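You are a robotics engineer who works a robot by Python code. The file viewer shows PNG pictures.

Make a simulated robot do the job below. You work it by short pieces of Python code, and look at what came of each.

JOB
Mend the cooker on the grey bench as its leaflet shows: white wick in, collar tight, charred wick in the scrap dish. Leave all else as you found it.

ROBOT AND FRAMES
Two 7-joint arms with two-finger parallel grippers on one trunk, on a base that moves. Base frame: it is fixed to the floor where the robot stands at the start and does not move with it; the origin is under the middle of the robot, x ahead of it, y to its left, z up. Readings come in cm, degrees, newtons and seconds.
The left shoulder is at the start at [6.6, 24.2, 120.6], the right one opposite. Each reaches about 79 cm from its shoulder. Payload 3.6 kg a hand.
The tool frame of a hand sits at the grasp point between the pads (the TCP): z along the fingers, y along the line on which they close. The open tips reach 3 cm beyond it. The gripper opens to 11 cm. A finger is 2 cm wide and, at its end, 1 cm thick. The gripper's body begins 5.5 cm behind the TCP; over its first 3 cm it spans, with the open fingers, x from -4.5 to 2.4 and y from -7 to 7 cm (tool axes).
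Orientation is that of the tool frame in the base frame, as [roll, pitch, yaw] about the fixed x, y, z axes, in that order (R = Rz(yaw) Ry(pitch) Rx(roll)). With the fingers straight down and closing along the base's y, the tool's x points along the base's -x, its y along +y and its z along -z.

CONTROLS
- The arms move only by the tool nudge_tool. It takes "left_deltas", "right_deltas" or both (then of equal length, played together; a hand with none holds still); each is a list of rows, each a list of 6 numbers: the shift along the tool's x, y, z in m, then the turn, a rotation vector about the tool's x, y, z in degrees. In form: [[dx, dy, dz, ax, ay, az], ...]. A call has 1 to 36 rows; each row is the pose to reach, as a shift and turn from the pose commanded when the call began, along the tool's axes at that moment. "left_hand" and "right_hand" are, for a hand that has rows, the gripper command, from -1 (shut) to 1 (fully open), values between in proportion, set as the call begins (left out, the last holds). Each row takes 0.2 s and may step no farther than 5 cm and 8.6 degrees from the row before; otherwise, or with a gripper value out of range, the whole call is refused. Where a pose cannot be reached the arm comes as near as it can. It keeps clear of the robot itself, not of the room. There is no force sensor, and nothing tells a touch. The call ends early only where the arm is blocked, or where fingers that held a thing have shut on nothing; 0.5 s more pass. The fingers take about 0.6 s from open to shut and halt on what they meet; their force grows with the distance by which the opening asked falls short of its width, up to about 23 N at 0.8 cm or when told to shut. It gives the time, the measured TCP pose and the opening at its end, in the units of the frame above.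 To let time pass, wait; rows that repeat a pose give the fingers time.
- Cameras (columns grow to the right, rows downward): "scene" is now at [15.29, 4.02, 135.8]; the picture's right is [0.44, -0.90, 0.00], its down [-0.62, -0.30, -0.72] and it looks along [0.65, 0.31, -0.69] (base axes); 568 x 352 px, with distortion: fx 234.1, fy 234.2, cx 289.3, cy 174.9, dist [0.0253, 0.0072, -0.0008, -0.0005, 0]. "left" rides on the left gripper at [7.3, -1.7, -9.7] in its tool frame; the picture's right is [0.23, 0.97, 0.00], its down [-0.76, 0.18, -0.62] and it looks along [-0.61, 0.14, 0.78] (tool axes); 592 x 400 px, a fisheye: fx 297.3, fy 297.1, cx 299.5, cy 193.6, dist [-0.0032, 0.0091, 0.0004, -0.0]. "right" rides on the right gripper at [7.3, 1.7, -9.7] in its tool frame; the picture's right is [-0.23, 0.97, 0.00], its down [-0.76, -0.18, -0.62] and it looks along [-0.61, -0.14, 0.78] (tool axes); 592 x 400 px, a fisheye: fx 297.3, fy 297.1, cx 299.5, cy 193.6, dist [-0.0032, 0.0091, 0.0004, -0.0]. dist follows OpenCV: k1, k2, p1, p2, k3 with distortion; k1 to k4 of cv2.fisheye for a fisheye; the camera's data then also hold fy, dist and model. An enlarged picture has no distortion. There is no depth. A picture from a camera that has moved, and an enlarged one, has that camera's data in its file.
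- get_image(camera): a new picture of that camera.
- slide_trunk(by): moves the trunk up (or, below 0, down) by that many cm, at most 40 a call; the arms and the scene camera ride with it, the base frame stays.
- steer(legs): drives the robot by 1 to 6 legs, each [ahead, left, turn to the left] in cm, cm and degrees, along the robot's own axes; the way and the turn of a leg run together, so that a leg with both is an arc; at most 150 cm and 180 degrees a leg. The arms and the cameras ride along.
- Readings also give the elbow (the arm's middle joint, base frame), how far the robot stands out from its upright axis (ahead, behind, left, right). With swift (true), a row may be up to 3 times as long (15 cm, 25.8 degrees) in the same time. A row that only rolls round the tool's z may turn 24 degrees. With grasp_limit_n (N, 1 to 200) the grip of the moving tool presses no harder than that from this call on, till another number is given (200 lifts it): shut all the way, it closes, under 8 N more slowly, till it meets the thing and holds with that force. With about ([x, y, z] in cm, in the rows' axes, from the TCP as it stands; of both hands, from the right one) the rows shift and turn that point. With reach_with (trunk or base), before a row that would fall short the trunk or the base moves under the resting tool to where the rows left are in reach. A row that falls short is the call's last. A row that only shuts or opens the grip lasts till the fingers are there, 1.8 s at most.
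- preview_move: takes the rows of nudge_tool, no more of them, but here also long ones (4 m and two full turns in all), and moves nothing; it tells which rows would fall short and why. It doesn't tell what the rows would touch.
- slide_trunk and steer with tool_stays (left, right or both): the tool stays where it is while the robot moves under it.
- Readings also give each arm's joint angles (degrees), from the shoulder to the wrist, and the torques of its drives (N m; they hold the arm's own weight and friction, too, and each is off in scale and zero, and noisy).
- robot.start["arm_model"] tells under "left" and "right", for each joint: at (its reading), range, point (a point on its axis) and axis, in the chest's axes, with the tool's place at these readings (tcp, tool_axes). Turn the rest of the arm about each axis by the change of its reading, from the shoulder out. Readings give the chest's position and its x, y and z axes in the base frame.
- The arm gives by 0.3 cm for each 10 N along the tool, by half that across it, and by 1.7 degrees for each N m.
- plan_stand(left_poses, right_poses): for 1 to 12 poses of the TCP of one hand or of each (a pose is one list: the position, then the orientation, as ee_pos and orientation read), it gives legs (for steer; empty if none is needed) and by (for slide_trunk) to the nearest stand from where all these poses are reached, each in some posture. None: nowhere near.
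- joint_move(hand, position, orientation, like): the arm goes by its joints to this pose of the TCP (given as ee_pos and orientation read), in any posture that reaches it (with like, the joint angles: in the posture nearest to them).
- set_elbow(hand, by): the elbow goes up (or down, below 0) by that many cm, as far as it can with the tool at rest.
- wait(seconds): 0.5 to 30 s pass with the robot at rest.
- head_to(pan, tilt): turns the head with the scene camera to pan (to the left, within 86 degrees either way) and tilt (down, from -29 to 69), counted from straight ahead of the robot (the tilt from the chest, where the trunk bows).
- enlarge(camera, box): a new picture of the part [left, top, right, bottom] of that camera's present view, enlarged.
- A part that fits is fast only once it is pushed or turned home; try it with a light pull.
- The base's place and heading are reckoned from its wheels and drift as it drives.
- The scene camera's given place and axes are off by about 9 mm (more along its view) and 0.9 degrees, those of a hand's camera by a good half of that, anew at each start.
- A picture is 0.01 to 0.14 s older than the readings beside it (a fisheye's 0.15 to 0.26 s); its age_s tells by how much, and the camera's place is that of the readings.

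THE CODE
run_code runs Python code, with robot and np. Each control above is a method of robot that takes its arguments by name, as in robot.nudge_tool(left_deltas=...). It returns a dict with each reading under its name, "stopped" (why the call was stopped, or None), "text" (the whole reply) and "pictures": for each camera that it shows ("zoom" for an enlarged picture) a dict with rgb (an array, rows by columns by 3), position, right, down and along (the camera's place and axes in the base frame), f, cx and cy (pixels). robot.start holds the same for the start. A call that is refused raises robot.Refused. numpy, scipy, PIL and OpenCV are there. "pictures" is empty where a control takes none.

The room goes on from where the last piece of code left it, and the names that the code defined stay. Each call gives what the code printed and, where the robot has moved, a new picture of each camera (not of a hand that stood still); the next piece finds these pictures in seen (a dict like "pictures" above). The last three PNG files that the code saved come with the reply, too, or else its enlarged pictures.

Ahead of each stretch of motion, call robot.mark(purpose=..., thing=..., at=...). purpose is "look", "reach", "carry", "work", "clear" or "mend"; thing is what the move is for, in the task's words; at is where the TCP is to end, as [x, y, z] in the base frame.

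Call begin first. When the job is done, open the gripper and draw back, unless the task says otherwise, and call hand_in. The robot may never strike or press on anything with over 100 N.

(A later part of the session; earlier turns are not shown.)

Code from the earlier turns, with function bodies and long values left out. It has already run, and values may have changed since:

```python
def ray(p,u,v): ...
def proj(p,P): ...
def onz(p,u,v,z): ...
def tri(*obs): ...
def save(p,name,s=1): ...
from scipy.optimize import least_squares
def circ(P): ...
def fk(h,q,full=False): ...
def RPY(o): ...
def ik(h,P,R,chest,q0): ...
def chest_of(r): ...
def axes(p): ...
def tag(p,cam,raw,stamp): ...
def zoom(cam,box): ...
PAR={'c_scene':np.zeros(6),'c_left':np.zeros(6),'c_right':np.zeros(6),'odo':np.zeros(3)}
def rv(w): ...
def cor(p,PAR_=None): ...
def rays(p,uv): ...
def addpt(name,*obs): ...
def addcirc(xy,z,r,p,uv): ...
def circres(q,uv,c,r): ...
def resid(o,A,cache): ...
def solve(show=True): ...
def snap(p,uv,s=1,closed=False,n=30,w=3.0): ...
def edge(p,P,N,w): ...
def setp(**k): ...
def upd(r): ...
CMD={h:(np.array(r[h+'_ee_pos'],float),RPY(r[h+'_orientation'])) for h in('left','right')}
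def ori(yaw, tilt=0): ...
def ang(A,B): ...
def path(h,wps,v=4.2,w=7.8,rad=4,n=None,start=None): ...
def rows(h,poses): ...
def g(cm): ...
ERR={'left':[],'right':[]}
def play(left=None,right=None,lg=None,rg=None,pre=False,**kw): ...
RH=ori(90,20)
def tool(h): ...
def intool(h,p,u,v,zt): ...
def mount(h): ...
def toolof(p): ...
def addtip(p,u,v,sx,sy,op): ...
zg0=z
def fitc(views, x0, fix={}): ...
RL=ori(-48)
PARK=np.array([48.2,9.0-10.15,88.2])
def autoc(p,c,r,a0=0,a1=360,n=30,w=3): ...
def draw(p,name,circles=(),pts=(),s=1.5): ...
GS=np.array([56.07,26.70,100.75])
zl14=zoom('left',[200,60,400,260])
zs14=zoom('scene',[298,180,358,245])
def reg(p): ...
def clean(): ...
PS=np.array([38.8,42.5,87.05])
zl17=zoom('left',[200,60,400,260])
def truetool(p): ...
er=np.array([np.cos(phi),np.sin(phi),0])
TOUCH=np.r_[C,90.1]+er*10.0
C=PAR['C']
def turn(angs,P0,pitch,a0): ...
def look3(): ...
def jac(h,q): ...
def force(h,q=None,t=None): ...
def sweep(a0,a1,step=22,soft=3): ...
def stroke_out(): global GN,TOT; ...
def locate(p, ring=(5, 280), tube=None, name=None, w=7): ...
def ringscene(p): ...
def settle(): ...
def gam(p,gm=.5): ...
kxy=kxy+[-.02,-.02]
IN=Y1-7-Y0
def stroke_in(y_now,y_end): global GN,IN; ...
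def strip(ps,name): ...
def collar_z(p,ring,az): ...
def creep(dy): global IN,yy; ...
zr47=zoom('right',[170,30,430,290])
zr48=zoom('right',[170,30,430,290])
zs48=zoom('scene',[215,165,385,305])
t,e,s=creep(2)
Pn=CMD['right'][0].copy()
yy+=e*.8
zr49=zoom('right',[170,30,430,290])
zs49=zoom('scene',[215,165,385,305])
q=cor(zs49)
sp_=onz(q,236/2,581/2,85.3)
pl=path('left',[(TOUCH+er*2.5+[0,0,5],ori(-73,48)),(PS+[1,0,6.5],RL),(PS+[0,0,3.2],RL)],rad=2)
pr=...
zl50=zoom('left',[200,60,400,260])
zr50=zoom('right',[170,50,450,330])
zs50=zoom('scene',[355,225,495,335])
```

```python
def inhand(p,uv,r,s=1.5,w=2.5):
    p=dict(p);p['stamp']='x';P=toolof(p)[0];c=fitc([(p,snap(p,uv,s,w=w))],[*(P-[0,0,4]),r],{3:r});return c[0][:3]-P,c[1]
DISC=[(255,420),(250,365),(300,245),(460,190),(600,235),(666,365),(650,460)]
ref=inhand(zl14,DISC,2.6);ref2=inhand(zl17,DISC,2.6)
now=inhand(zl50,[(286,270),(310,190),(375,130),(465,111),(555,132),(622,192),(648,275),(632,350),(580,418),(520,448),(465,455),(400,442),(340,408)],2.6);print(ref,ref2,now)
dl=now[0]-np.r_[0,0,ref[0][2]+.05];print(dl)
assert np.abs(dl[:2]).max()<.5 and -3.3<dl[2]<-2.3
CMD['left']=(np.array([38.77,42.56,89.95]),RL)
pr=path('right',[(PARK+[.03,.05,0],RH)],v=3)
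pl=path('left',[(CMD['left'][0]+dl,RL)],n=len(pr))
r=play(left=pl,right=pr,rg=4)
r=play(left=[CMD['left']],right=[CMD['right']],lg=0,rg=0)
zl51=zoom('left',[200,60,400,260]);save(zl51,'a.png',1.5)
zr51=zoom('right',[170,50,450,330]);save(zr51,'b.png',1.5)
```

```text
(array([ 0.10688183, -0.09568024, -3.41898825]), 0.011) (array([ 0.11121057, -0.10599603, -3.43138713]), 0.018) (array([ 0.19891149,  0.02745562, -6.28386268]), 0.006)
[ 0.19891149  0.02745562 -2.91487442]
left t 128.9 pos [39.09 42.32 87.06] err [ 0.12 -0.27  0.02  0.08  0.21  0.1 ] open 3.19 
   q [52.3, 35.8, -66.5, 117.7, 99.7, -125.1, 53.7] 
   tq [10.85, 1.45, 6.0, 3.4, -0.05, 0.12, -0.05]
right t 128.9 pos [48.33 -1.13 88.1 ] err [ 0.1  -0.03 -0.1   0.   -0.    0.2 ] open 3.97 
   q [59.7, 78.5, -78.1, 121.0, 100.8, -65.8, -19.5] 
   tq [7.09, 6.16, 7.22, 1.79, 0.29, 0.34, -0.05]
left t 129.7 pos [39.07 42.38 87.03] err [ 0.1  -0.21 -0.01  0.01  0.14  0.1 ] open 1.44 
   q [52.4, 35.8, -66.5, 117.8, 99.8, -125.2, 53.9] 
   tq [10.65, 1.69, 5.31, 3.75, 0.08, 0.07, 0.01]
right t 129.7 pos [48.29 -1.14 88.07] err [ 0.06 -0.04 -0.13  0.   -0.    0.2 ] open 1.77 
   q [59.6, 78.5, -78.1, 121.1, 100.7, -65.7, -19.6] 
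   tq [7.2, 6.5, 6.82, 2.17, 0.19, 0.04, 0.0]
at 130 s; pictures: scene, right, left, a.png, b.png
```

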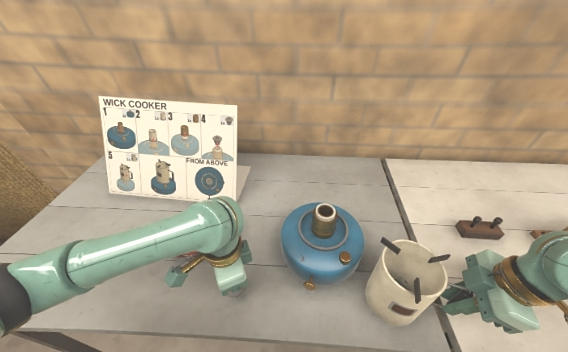

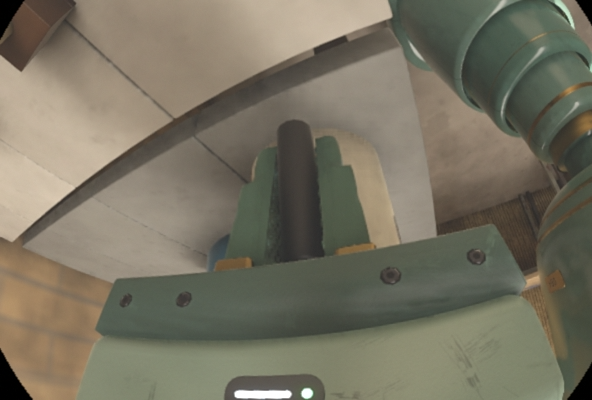

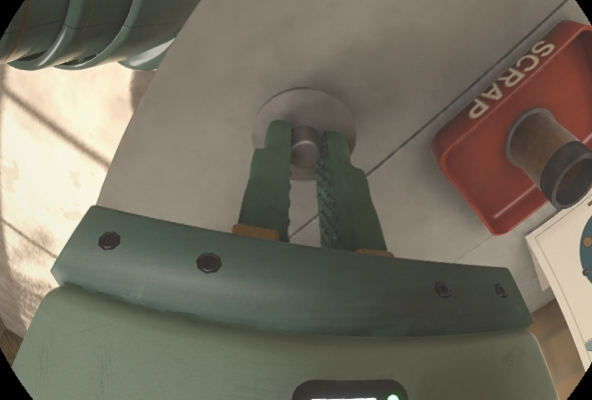

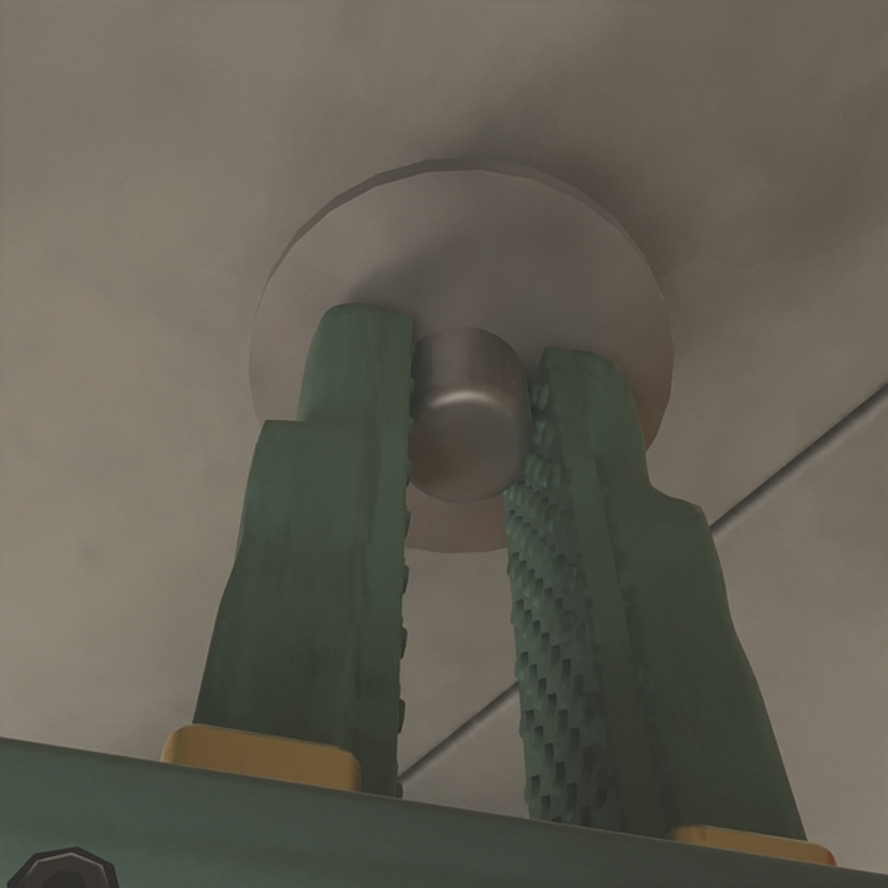

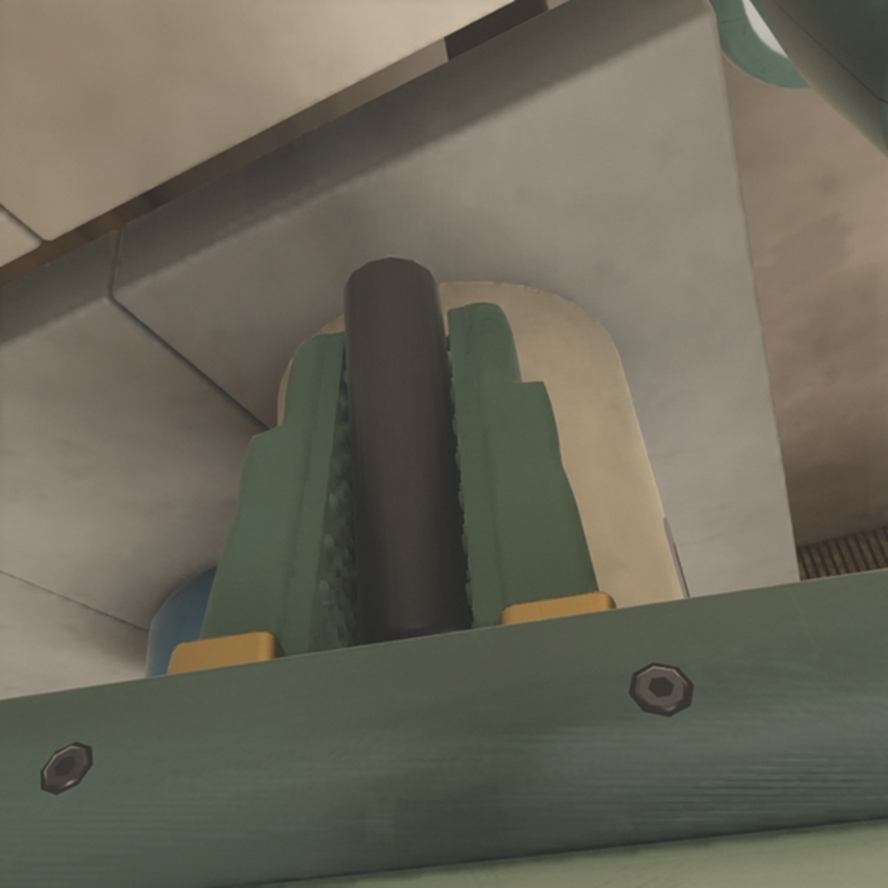

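```python
robot.mark(purpose='carry',thing='flame spreader',at=GS.round(1).tolist())
CMD['left']=(CMD['left'][0]+[.05,-.1,0],RL)
UP=np.r_[C,102.45]
pl=path('left',[(CMD['left'][0]+[0,0,13],RL),(UP+[-5,4.5,2.5],RL),(UP+[0,0,1.3],RL)],rad=4)+[(UP+[0,0,.5],RL),(UP+[0,0,.1],RL),(UP,RL)]
r=play(left=pl)
zl52=zoom('left',[200,0,400,200]);P,d=locate(zl52,(5,270),None,'a.png',w=8)
zl53=zoom('left',[200,60,400,260])
off=inhand(zl53,[(256,412),(248,350),(275,265),(350,198),(465,169),(560,192),(640,255),(674,350),(655,440)],2.6);print(off,'disc off axis',(P[:2]+off[0][:2]-C).round(2))
zs52=zoom('scene',[298,175,358,245]);save(zs52,'b.png',2.5)
P14,_=locate(zl14,[(0,60),(200,260)],None,None,w=8);print('seated before',(P14+ref[0]-np.r_[C,0]).round(2))
```

```text
left t 132.6 pos [ 56.13  26.58 102.53] err [ 0.05 -0.09  0.08  0.01  0.28  0.1 ] open 1.44 
   q [84.4, -4.7, -67.2, 66.7, 118.1, -134.4, 54.4] 
   tq [16.94, -1.38, 6.15, 2.55, -0.07, 0.05, -0.04]
true TCP [ 56.1   26.61 103.01] off axis [ 0.03 -0.06] med res 0.006
(array([-0.0672071 ,  0.05537028, -3.36490923]), 0.012) disc off axis [-0.04 -0.  ]
true TCP [ 55.96  26.81 100.95] off axis [-0.11  0.13] med res 0.005
seated before [-0.000e+00  4.000e-02  9.754e+01]
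at 133 s; pictures: scene, left, a.png, b.png
```

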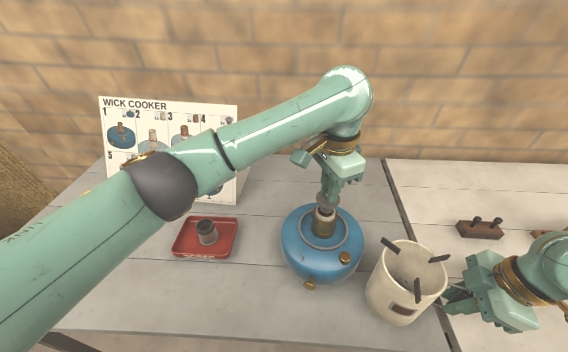

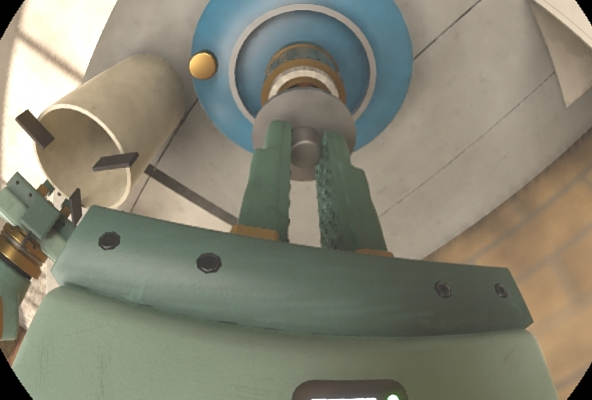

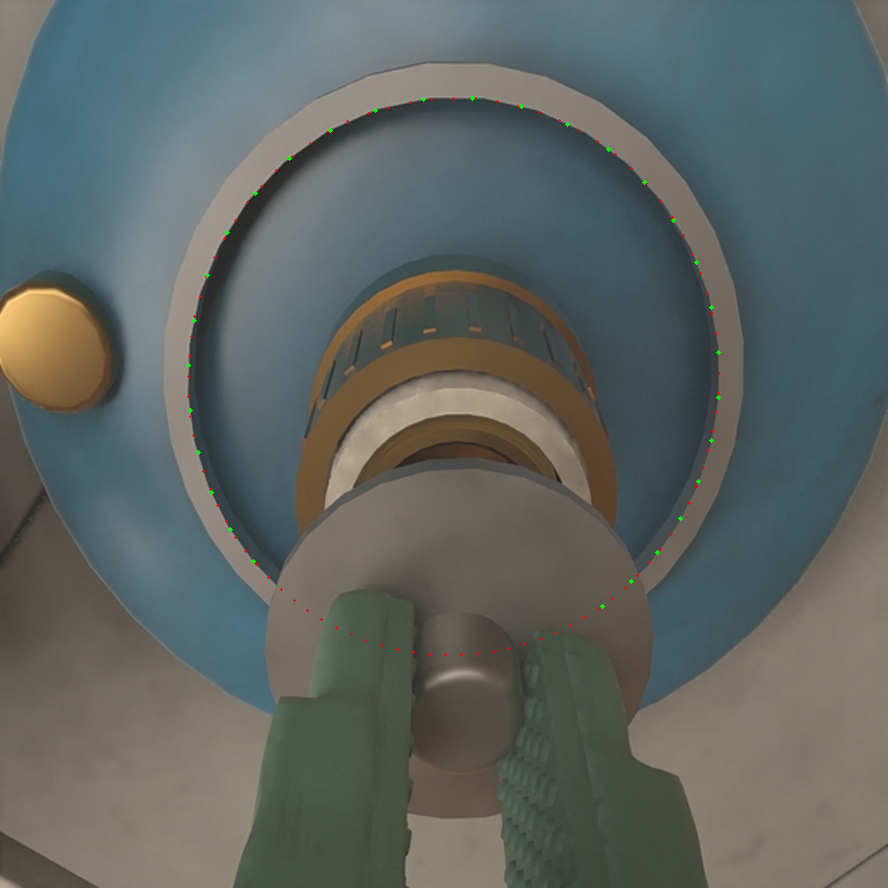

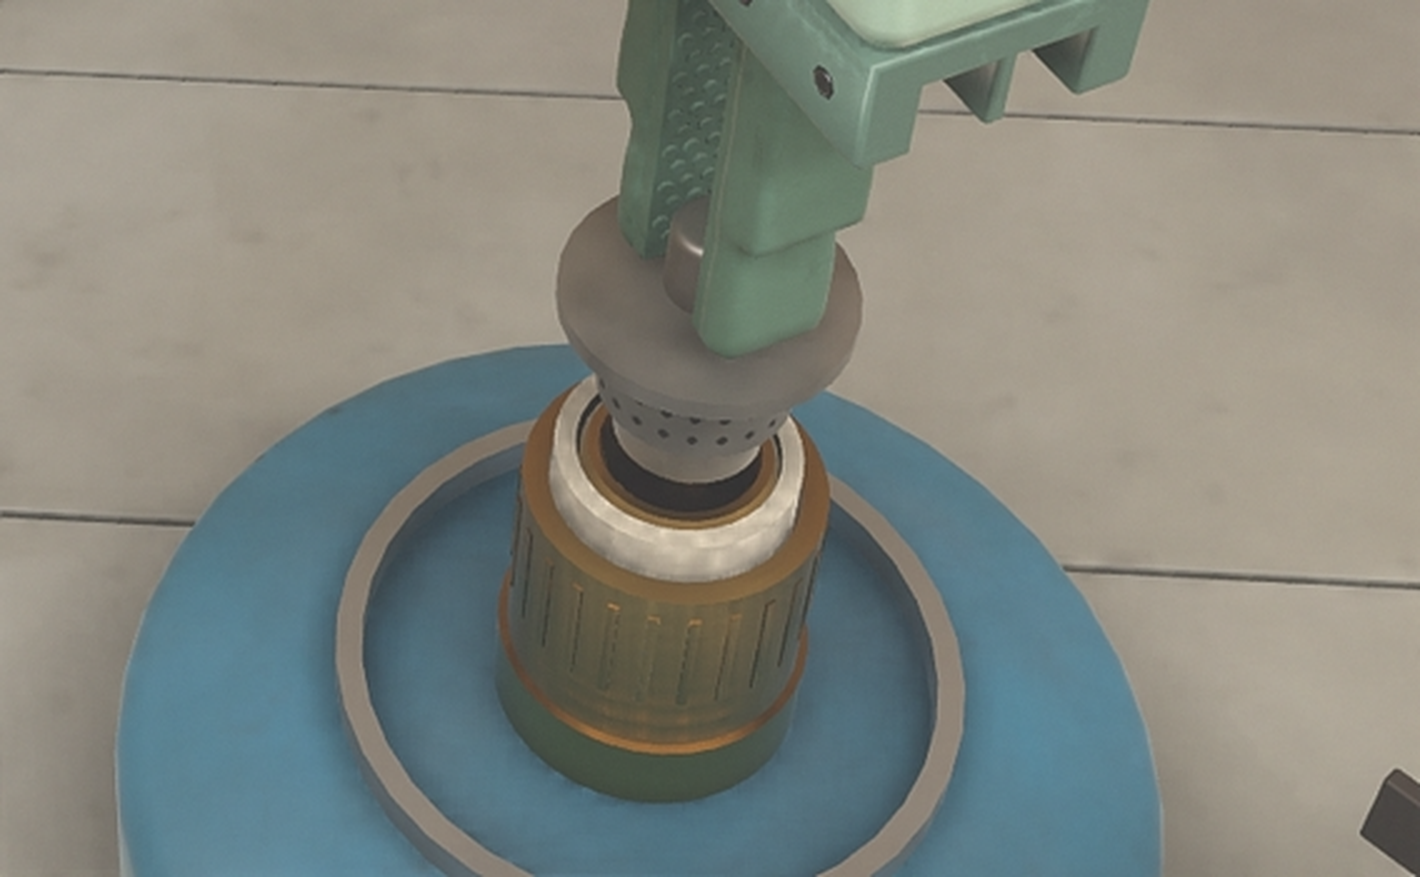

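```python
xy=CMD['left'][0][:2]+[.03,.04]
r=play(left=[(np.r_[xy,z],RL) for z in (102.15,101.85,101.6,101.4)]);F=force('left')[0];print(F)
if F[2]>-5 and ERR['left'][-1][2]<.27:
    r=play(left=[(np.r_[xy,z],RL) for z in (101.05,100.75,100.55,100.5)]);print(force('left'))
zl54=zoom('left',[200,0,400,200]);P,d=locate(zl54,(5,265),None,'a.png',w=8);print('disc',(P+off[0]-np.r_[C,0]).round(2))
zs54=zoom('scene',[298,180,358,245]);save(np.vstack([zs14['rgb'],zs54['rgb']]),'b.png',1.6)
```

```text
left t 133.9 pos [ 56.13  26.59 101.52] err [ 0.02 -0.12  0.12  0.08  0.21  0.1 ] open 1.44 
   q [83.0, -4.5, -67.3, 66.9, 116.0, -133.3, 53.3] 
   tq [16.49, -2.64, 6.22, 2.59, -0.07, 0.12, -0.03]
[ 3.  -2.7 -1.2]
left t 134.8 pos [ 56.28  26.59 100.66] err [ 0.17 -0.12  0.16  0.07  0.07  0.1 ] open 1.44 
   q [81.9, -4.5, -67.4, 67.0, 114.4, -132.4, 52.5] 
   tq [14.53, -1.85, 4.77, 2.57, 0.21, 0.28, 0.04]
(array([-3.9,  1. , -3.3]), array([-2.25,  0.15, -1.15, -0.11,  0.21,  0.28,  0.04]))
true TCP [ 56.04  26.66 100.87] off axis [-0.03 -0.01] med res 0.007
disc [-1.00e-01  5.00e-02  9.75e+01]
at 135 s; pictures: scene, left, a.png, b.png
```

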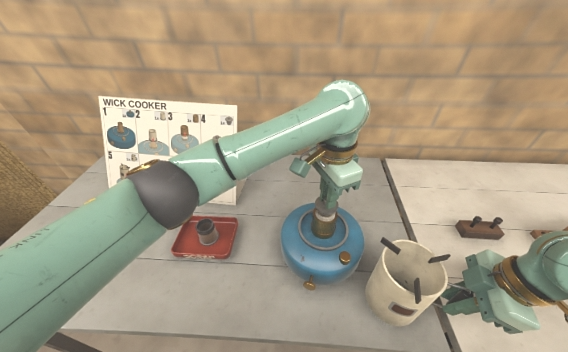

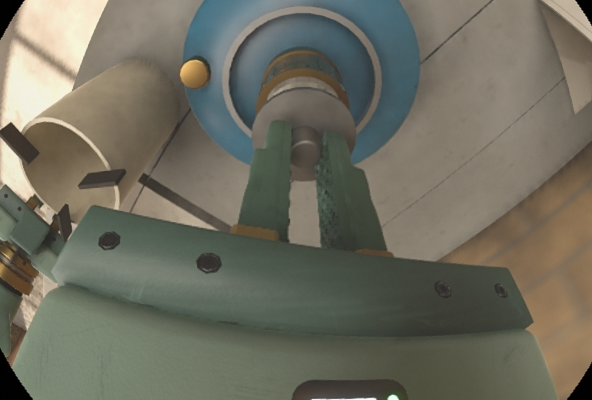

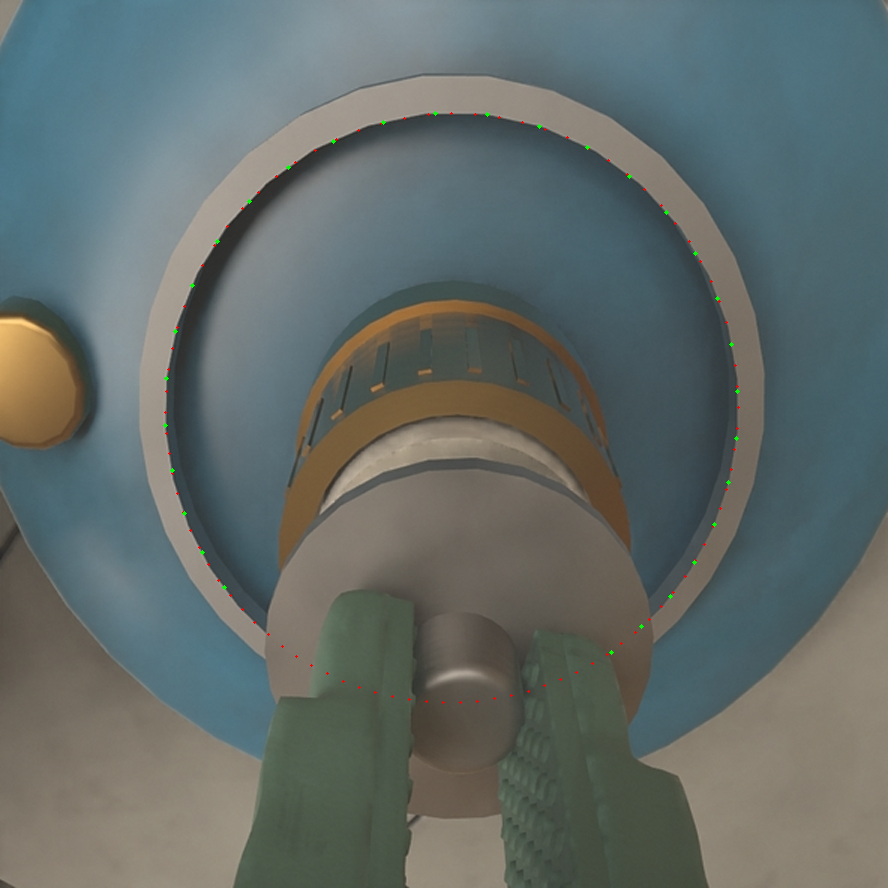

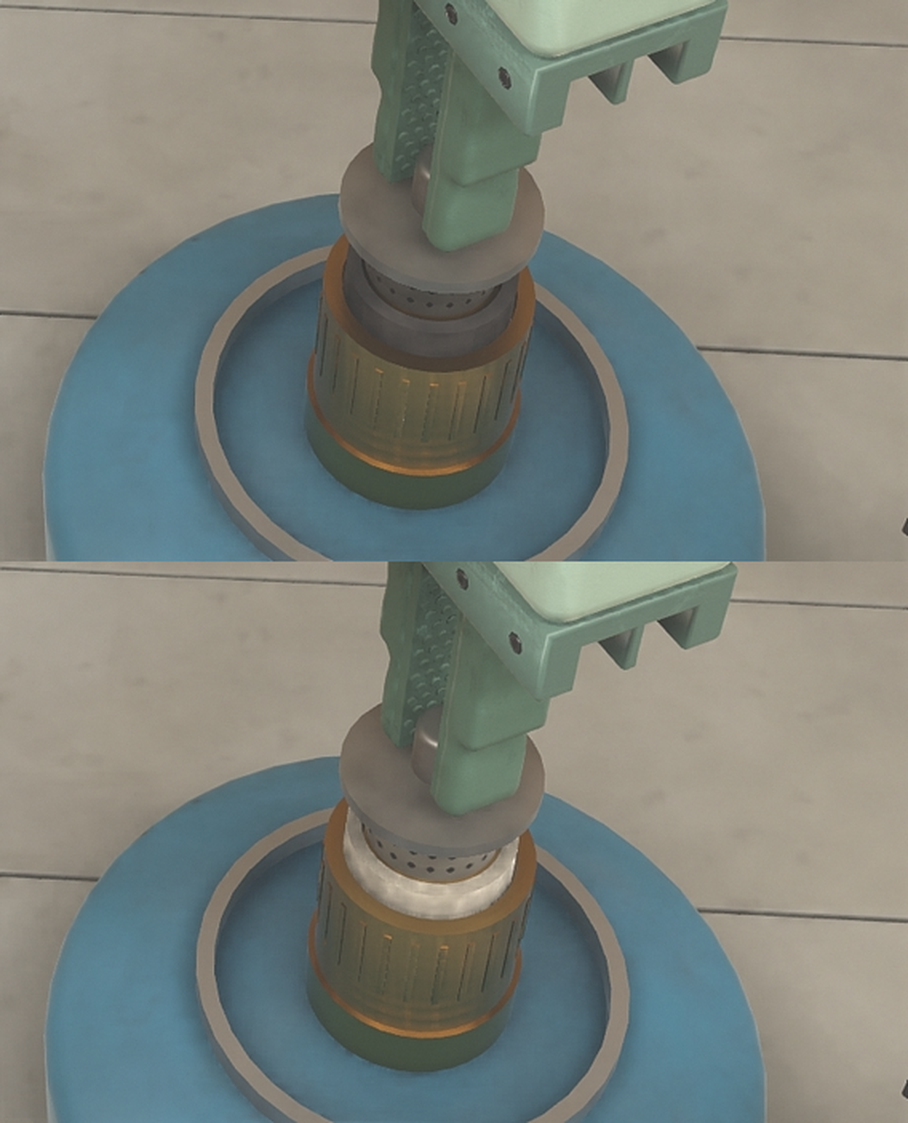

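```python
robot.mark(purpose='work',thing='flame spreader',at=GS.round(1).tolist())
r=play(left=[(np.r_[xy,z],RL) for z in (100.3,100.2)]);print(force('left'))
zl55=zoom('left',[200,0,400,200]);P,d=locate(zl55,(5,265),None,None,w=8);print('disc',(P+off[0]-np.r_[C,0]).round(2))
r=play(left=[(np.r_[xy,z],RL) for z in (100.6,100.8,100.85)]);print(force('left'))
zl56=zoom('left',[200,0,400,200]);P,d=locate(zl56,(5,265),None,'a.png',w=8);print('disc',(P+off[0]-np.r_[C,0]).round(2))
zs56=zoom('scene',[298,180,358,245]);save(np.vstack([zs54['rgb'],zs56['rgb']]),'b.png',1.6)
```

```text
left t 135.4 pos [ 56.26  26.59 100.66] err [ 0.15 -0.12  0.46  0.07  0.07  0.1 ] open 1.44 
   q [81.9, -4.5, -67.3, 66.8, 114.3, -132.3, 52.3] 
   tq [11.78, -1.27, 3.1, 0.83, -0.26, -0.01, -0.08]
(array([  5.3,  -2.3, -13.4]), array([-5.02,  0.72, -2.8 , -1.86, -0.26, -0.01, -0.08]))
true TCP [ 56.08  26.64 100.81] off axis [ 0.   -0.03] med res 0.006
disc [-7.000e-02  2.000e-02  9.744e+01]
left t 136.4 pos [ 56.26  26.68 100.75] err [ 0.15 -0.03 -0.1   0.01  0.14  0.1 ] open 1.44 
   q [82.2, -4.4, -67.5, 67.1, 114.9, -132.5, 52.7] 
   tq [17.37, -2.63, 5.74, 2.7, 0.01, -0.04, 0.01]
(array([ 1.7, -1.6, -0.3]), array([ 0.58, -0.67, -0.2 ,  0.06,  0.01, -0.04,  0.01]))
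true TCP [ 56.09  26.69 100.92] off axis [0.01 0.02] med res 0.006
disc [-5.000e-02  8.000e-02  9.756e+01]
at 136 s; pictures: scene, a.png, b.png
```

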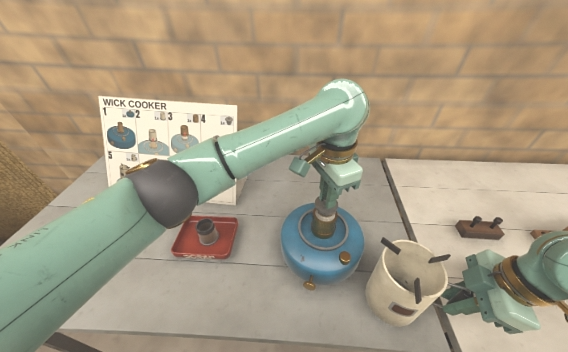

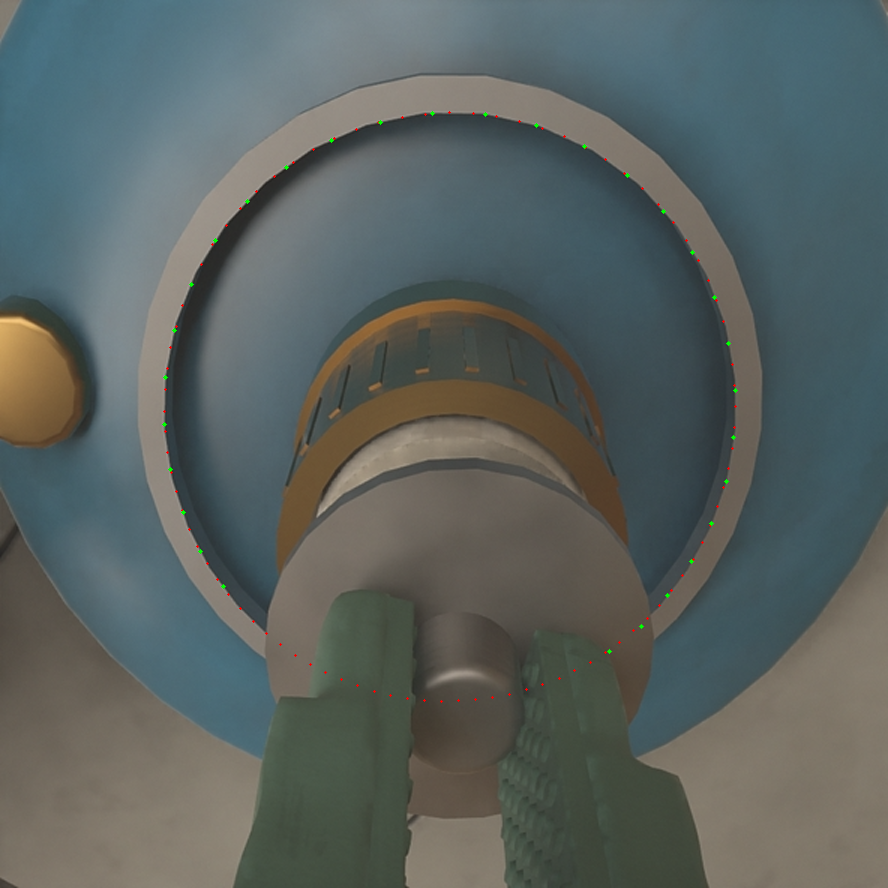

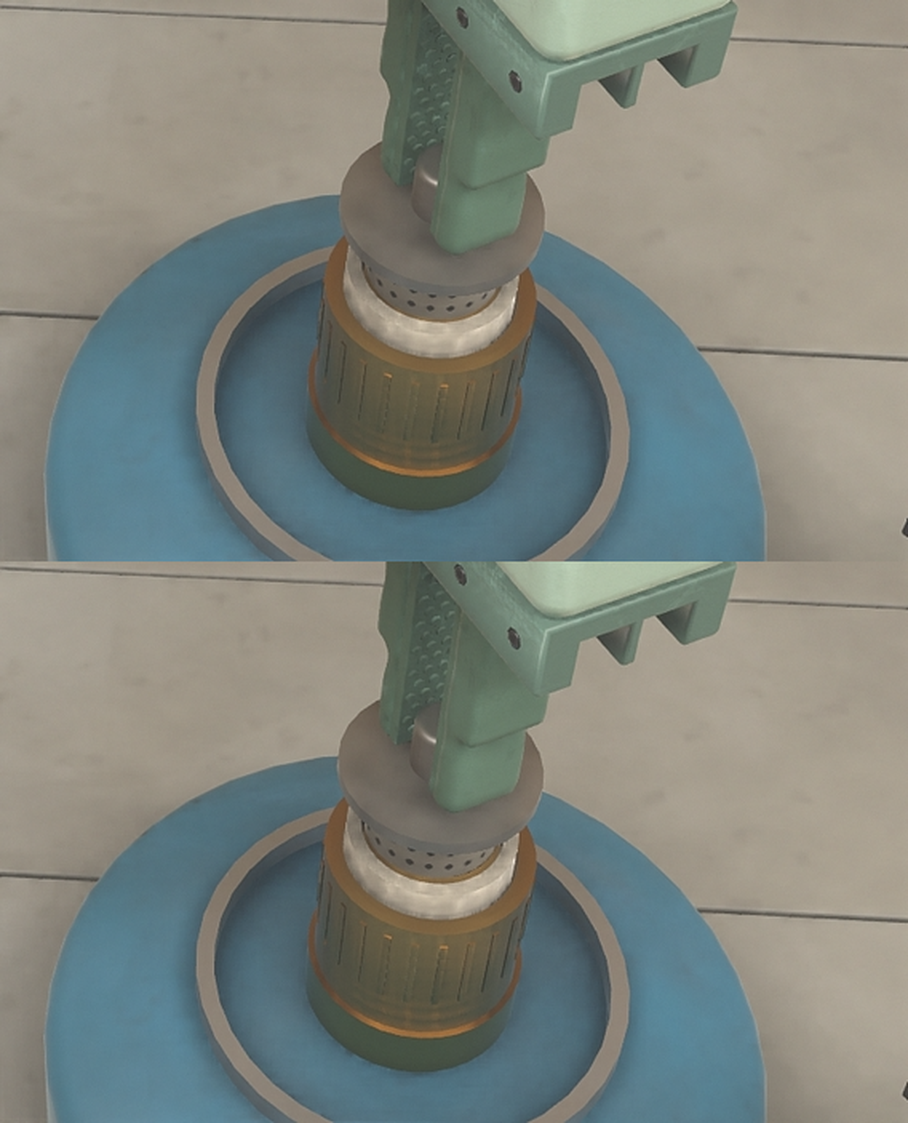

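```python
r=play(left=[(np.r_[xy,100.62],RL)])
robot.mark(purpose='clear',thing='flame spreader',at=[45,51,106])
r=play(left=[CMD['left']],lg=5)
robot.mark(purpose='carry',thing='chimney',at=[56.1,16.7,96.2])
pl=path('left',[(np.r_[xy,106],RL),([45,51,106],ori(-62,15))],rad=2.5)
T=np.array([56.06,16.74,109.5])
pr=path('right',[(CMD['right'][0]+[0,0,19],RH),(T+[0,0,.5],RH),(T-[0,0,3],RH)],v=3.6,rad=3.5)
for i,a in enumerate(pr): print(pl[min(i,len(pl)-1)][0].round(1),(a[0]+[0,10,-8.27]).round(1))
play(left=pl,right=pr,pre=True)
```

```text
left t 136.9 pos [ 56.25  26.63 100.7 ] err [ 0.14 -0.08  0.08  0.08  0.21  0.1 ] open 1.44 
   q [82.0, -4.5, -67.4, 66.8, 114.5, -132.3, 52.3] 
   tq [17.15, -2.26, 5.77, 3.0, -0.01, 0.02, 0.03]
left t 137.5 pos [ 56.2   26.59 100.66] err [ 0.09 -0.12  0.04  0.08  0.21  0.1 ] open 5.05 
   q [82.0, -4.5, -67.5, 66.9, 114.5, -132.3, 52.4] 
   tq [16.61, -2.64, 5.93, 2.68, -0.02, 0.01, -0.02]
[ 56.1  26.7 102.1] [48.2  8.9 81.3]
[ 56.   27.  104.8] [48.2  8.9 83.9]
[ 54.8  29.5 106. ] [48.2  8.9 87.4]
[ 53.2  33.1 106. ] [48.2  8.9 90.9]
[ 51.5  36.7 106. ] [48.2  8.9 94.3]
[ 49.9  40.3 106. ] [48.4  9.3 97.4]
[ 48.3  43.8 106. ] [49.2 11.2 99.1]
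[ 46.6  47.4 106. ] [50.5 14.2 99.8]
[ 45.5  49.8 106. ] [ 51.9  17.3 100.3]
[ 45.  51. 106.] [ 53.3  20.5 100.7]
[ 45.  51. 106.] [ 54.7  23.6 101.2]
[ 45.  51. 106.] [ 55.7  25.9 100.6]
[ 45.  51. 106.] [56.1 26.7 99.4]
[ 45.  51. 106.] [56.1 26.7 98.2]
14 rows: every row is in reach
at 138 s; pictures: scene, left
```

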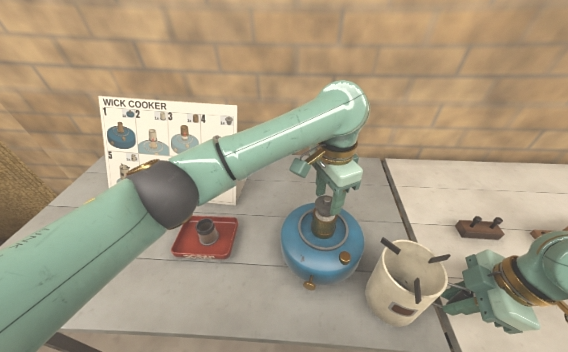

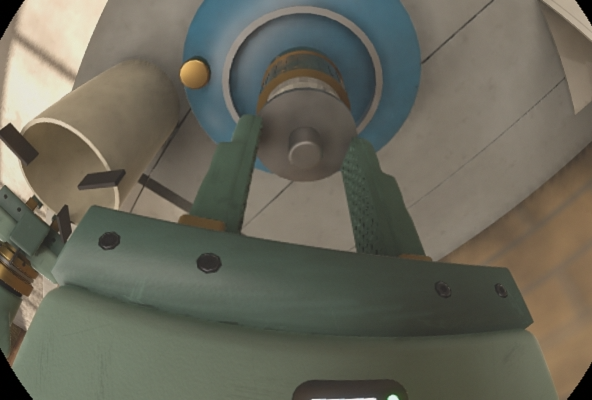

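```python
TL=np.array([56.06,16.74,97.9])
pr=path('right',[(CMD['right'][0]+[0,0,19.5],RH),(T+[0,0,.8],RH),(TL+[0,0,.5],RH)],v=3.6,rad=3.5)+[(TL+[0,0,.1],RH),(TL,RH)]
r=play(left=pl,right=pr,lg=11);print(force('right'))
zr57=zoom('right',[200,70,420,230]);save(zr57,'a.png',1.5)
zs57=zoom('scene',[290,215,360,262]);save(zs57,'b.png',2)
g_=robot.get_image(camera='left')['pictures']['left'];uv=proj(g_,np.r_[C,89])[0];print(uv)
zl57=zoom('left',[max(0,uv[0]-70),uv[1]-70,uv[0]+70,uv[1]+70]);save(zl57,'c.png',1.5)
```

```text
left t 141.6 pos [ 45.03  50.83 106.04] err [ 0.03 -0.17  0.04  0.18  0.09 -0.  ] open 10.98 
   q [66.8, 44.8, -42.4, 113.0, 133.4, -134.9, 33.0] 
   tq [13.1, 2.47, 6.34, 1.56, 0.03, 0.19, -0.02]
right t 141.6 pos [56.12 16.72 97.8 ] err [ 0.06 -0.02 -0.1  -0.6   0.09  0.03] open 1.77 
   q [74.9, 43.8, -69.4, 105.6, 111.1, -96.0, 10.0] 
   tq [15.09, 1.35, 9.09, 2.08, 0.31, 0.67, 0.02]
(array([-0.3, -0.8,  3.1]), array([0.81, 0.24, 1.15, 0.24, 0.21, 0.41, 0.02]))
[256.79349816 201.83054887]
at 142 s; pictures: scene, right, left, a.png, b.png, c.png
```

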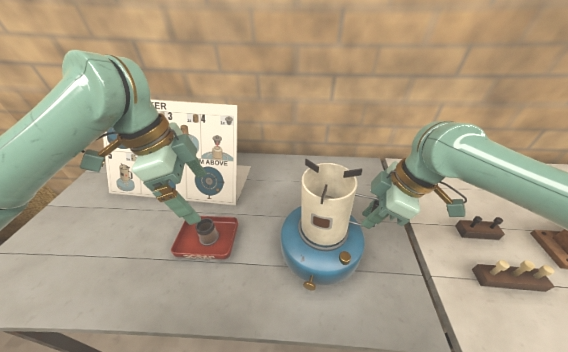

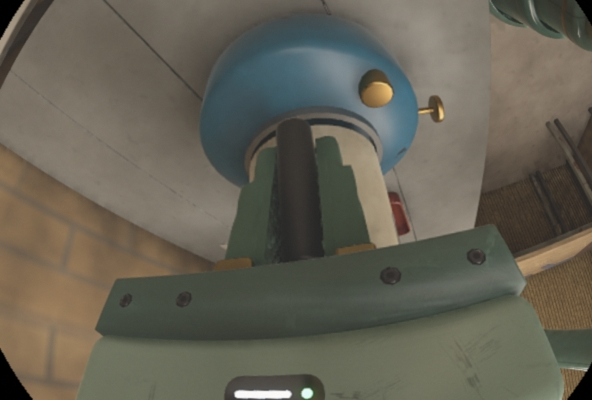

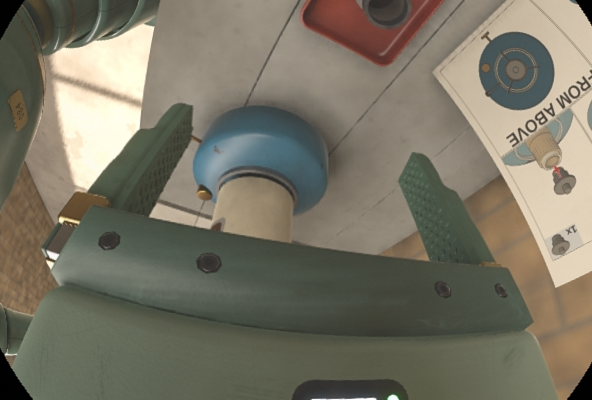

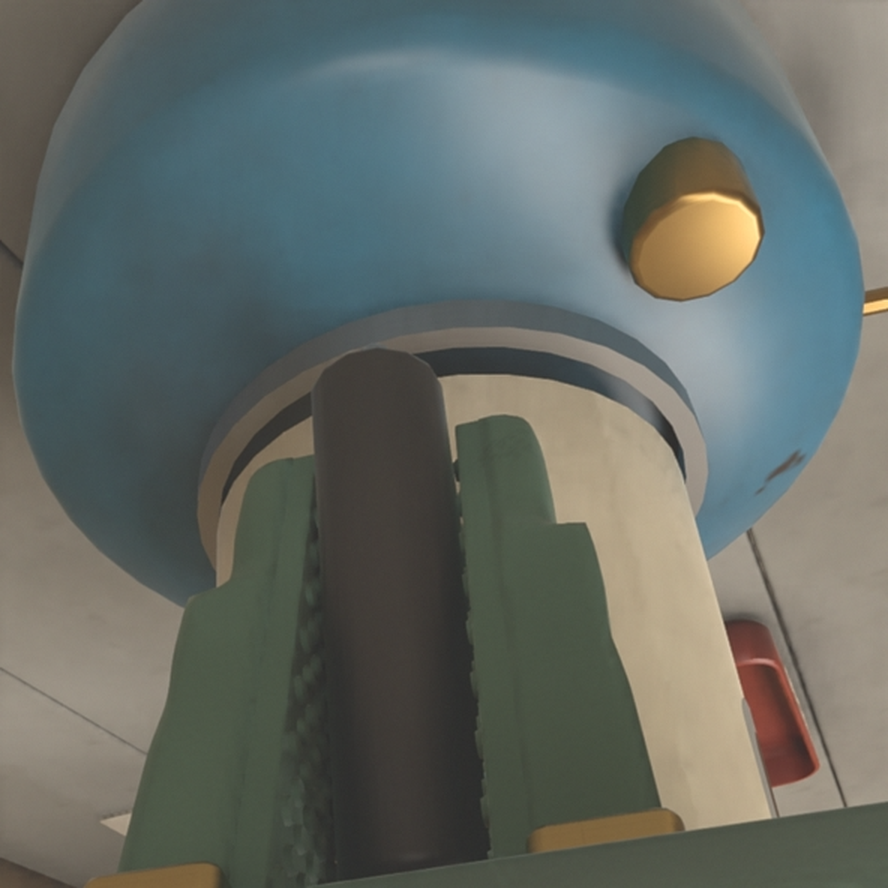

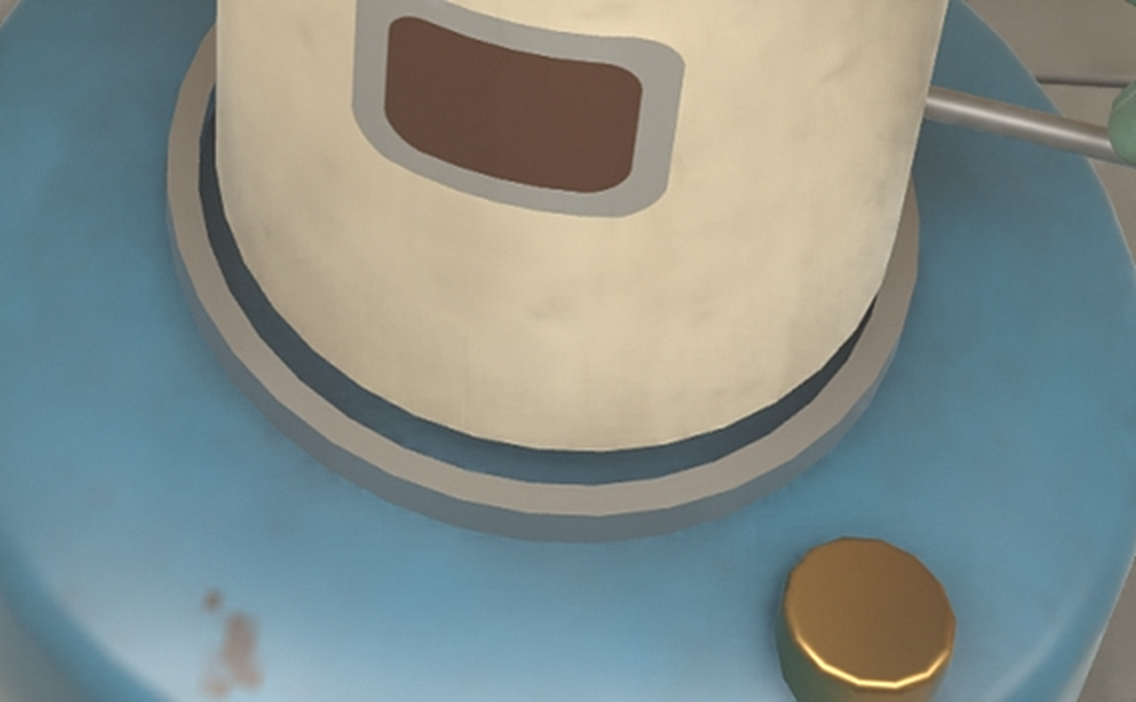

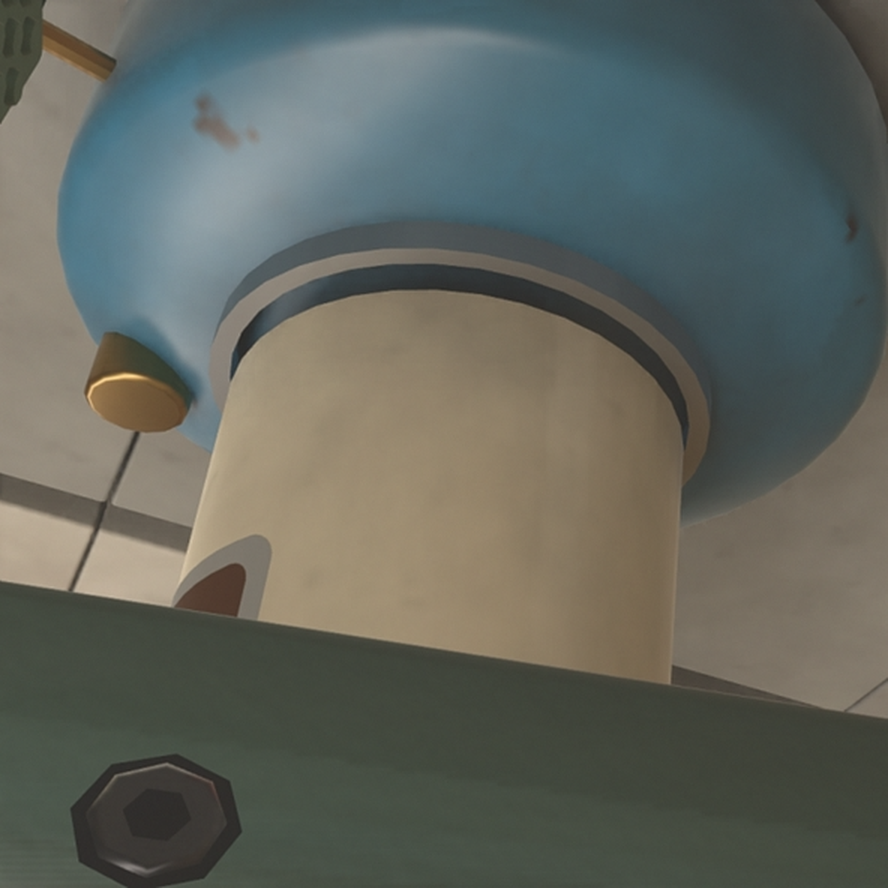

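```python
V=[(zs57,[snap(zs57,[(198,170),(208,250),(250,330),(320,402),(410,455),(520,483),(630,484),(720,458),(800,408),(850,355),(872,312)],2)],[snap(zs57,[(224,205),(255,280),(310,350),(390,407),(480,440),(590,452),(690,440),(780,400),(840,348)],2)]),
(zl57,[snap(zl57,[(232,350),(255,315),(300,285),(360,267),(430,263),(500,273),(570,297),(630,335),(670,375),(688,420)],1.5)],[snap(zl57,[(240,360),(275,325),(330,300),(390,290),(450,290),(520,304),(590,330),(640,365),(675,410)],1.5)]),
(zr57,[snap(zr57,[(425,351),(480,347),(540,351),(595,366),(640,392),(672,430),(685,465)],1.5,n=20),snap(zr57,[(221,490),(232,465),(248,441),(275,415),(305,396)],1.5,n=10)],[snap(zr57,[(445,376),(490,374),(540,379),(590,390),(630,409),(665,440)],1.5,n=20),snap(zr57,[(226,496),(240,474),(258,453),(282,434),(308,418)],1.5,n=10)])]
QS=[]
for p,er_,ef in V:
    p=dict(p);p['stamp']='x';q=cor(p);e=np.vstack(er_)
    s=least_squares(lambda d:np.r_[circres(q,e,np.r_[C,PAR['ringz']]-d,PAR['ringri'][0]),d*.08],np.zeros(3),loss='cauchy',f_scale=.025);print(s.x.round(2),np.median(np.abs(s.fun)).round(3))
    QS.append((q,s.x,np.vstack(ef)))
def f(x):
    out=[]
    for q,d,e in QS:
        Rt=rv([.6,0,0]);c=x[:3]-d;qq=dict(q);A=Rt@axes(q);qq.update(position=c+Rt@(q['position']-c),right=A[:,0],down=A[:,1],along=A[:,2]);out.append(circres(qq,e,c,x[3]))
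    return np.concatenate(out)
s=least_squares(f,[*C,89.5,5.46],loss='cauchy',f_scale=.04);print((s.x-np.r_[C,0,0]).round(3),np.median(np.abs(s.fun)));fo=s.x[:2]-C
```

```text
[-0.04  0.02  0.09] 0.005
[0.04 0.25 0.02] 0.005
[-0.13 -0.17  0.14] 0.005
[ 1.1400e-01 -7.3000e-02  8.9436e+01  5.4800e+00] 0.013213851476949956
at 142 s; pictures: none, as the robot has not moved
```

```python
cxy=CMD['right'][0][:2]+[-.10,.06]
r=play(right=[(np.r_[cxy,z],RH) for z in (97.7,97.45,97.2,97.0,96.85)]);F=force('right')[0];print(F)
ok=F[2]>-.5 and ERR['right'][-1][3]<-.1
if ok:
    r=play(right=[(np.r_[cxy,z],RH) for z in (96.6,96.42,96.33)]);print(force('right'))
zr58=zoom('right',[170,90,450,330]);save(np.hstack([zg0['rgb'],zr58['rgb']]),'a.png')
zs58=zoom('scene',[290,215,360,262]);save(zs58,'b.png',2)
zl58=zoom('left',[max(0,uv[0]-70),uv[1]-70,uv[0]+70,uv[1]+70]);save(zl58,'c.png',1.5)
```

```text
right t 142.9 pos [56.11 16.81 96.85] err [0.15 0.01 0.   0.3  0.   0.1 ] open 1.77 
   q [73.1, 44.2, -69.1, 105.8, 109.3, -94.2, 8.6] 
   tq [14.69, 2.36, 9.47, 2.36, 0.22, 0.76, -0.01]
[-1.5 -3.4  4.7]
at 143 s; pictures: scene, right, a.png, b.png, c.png
```

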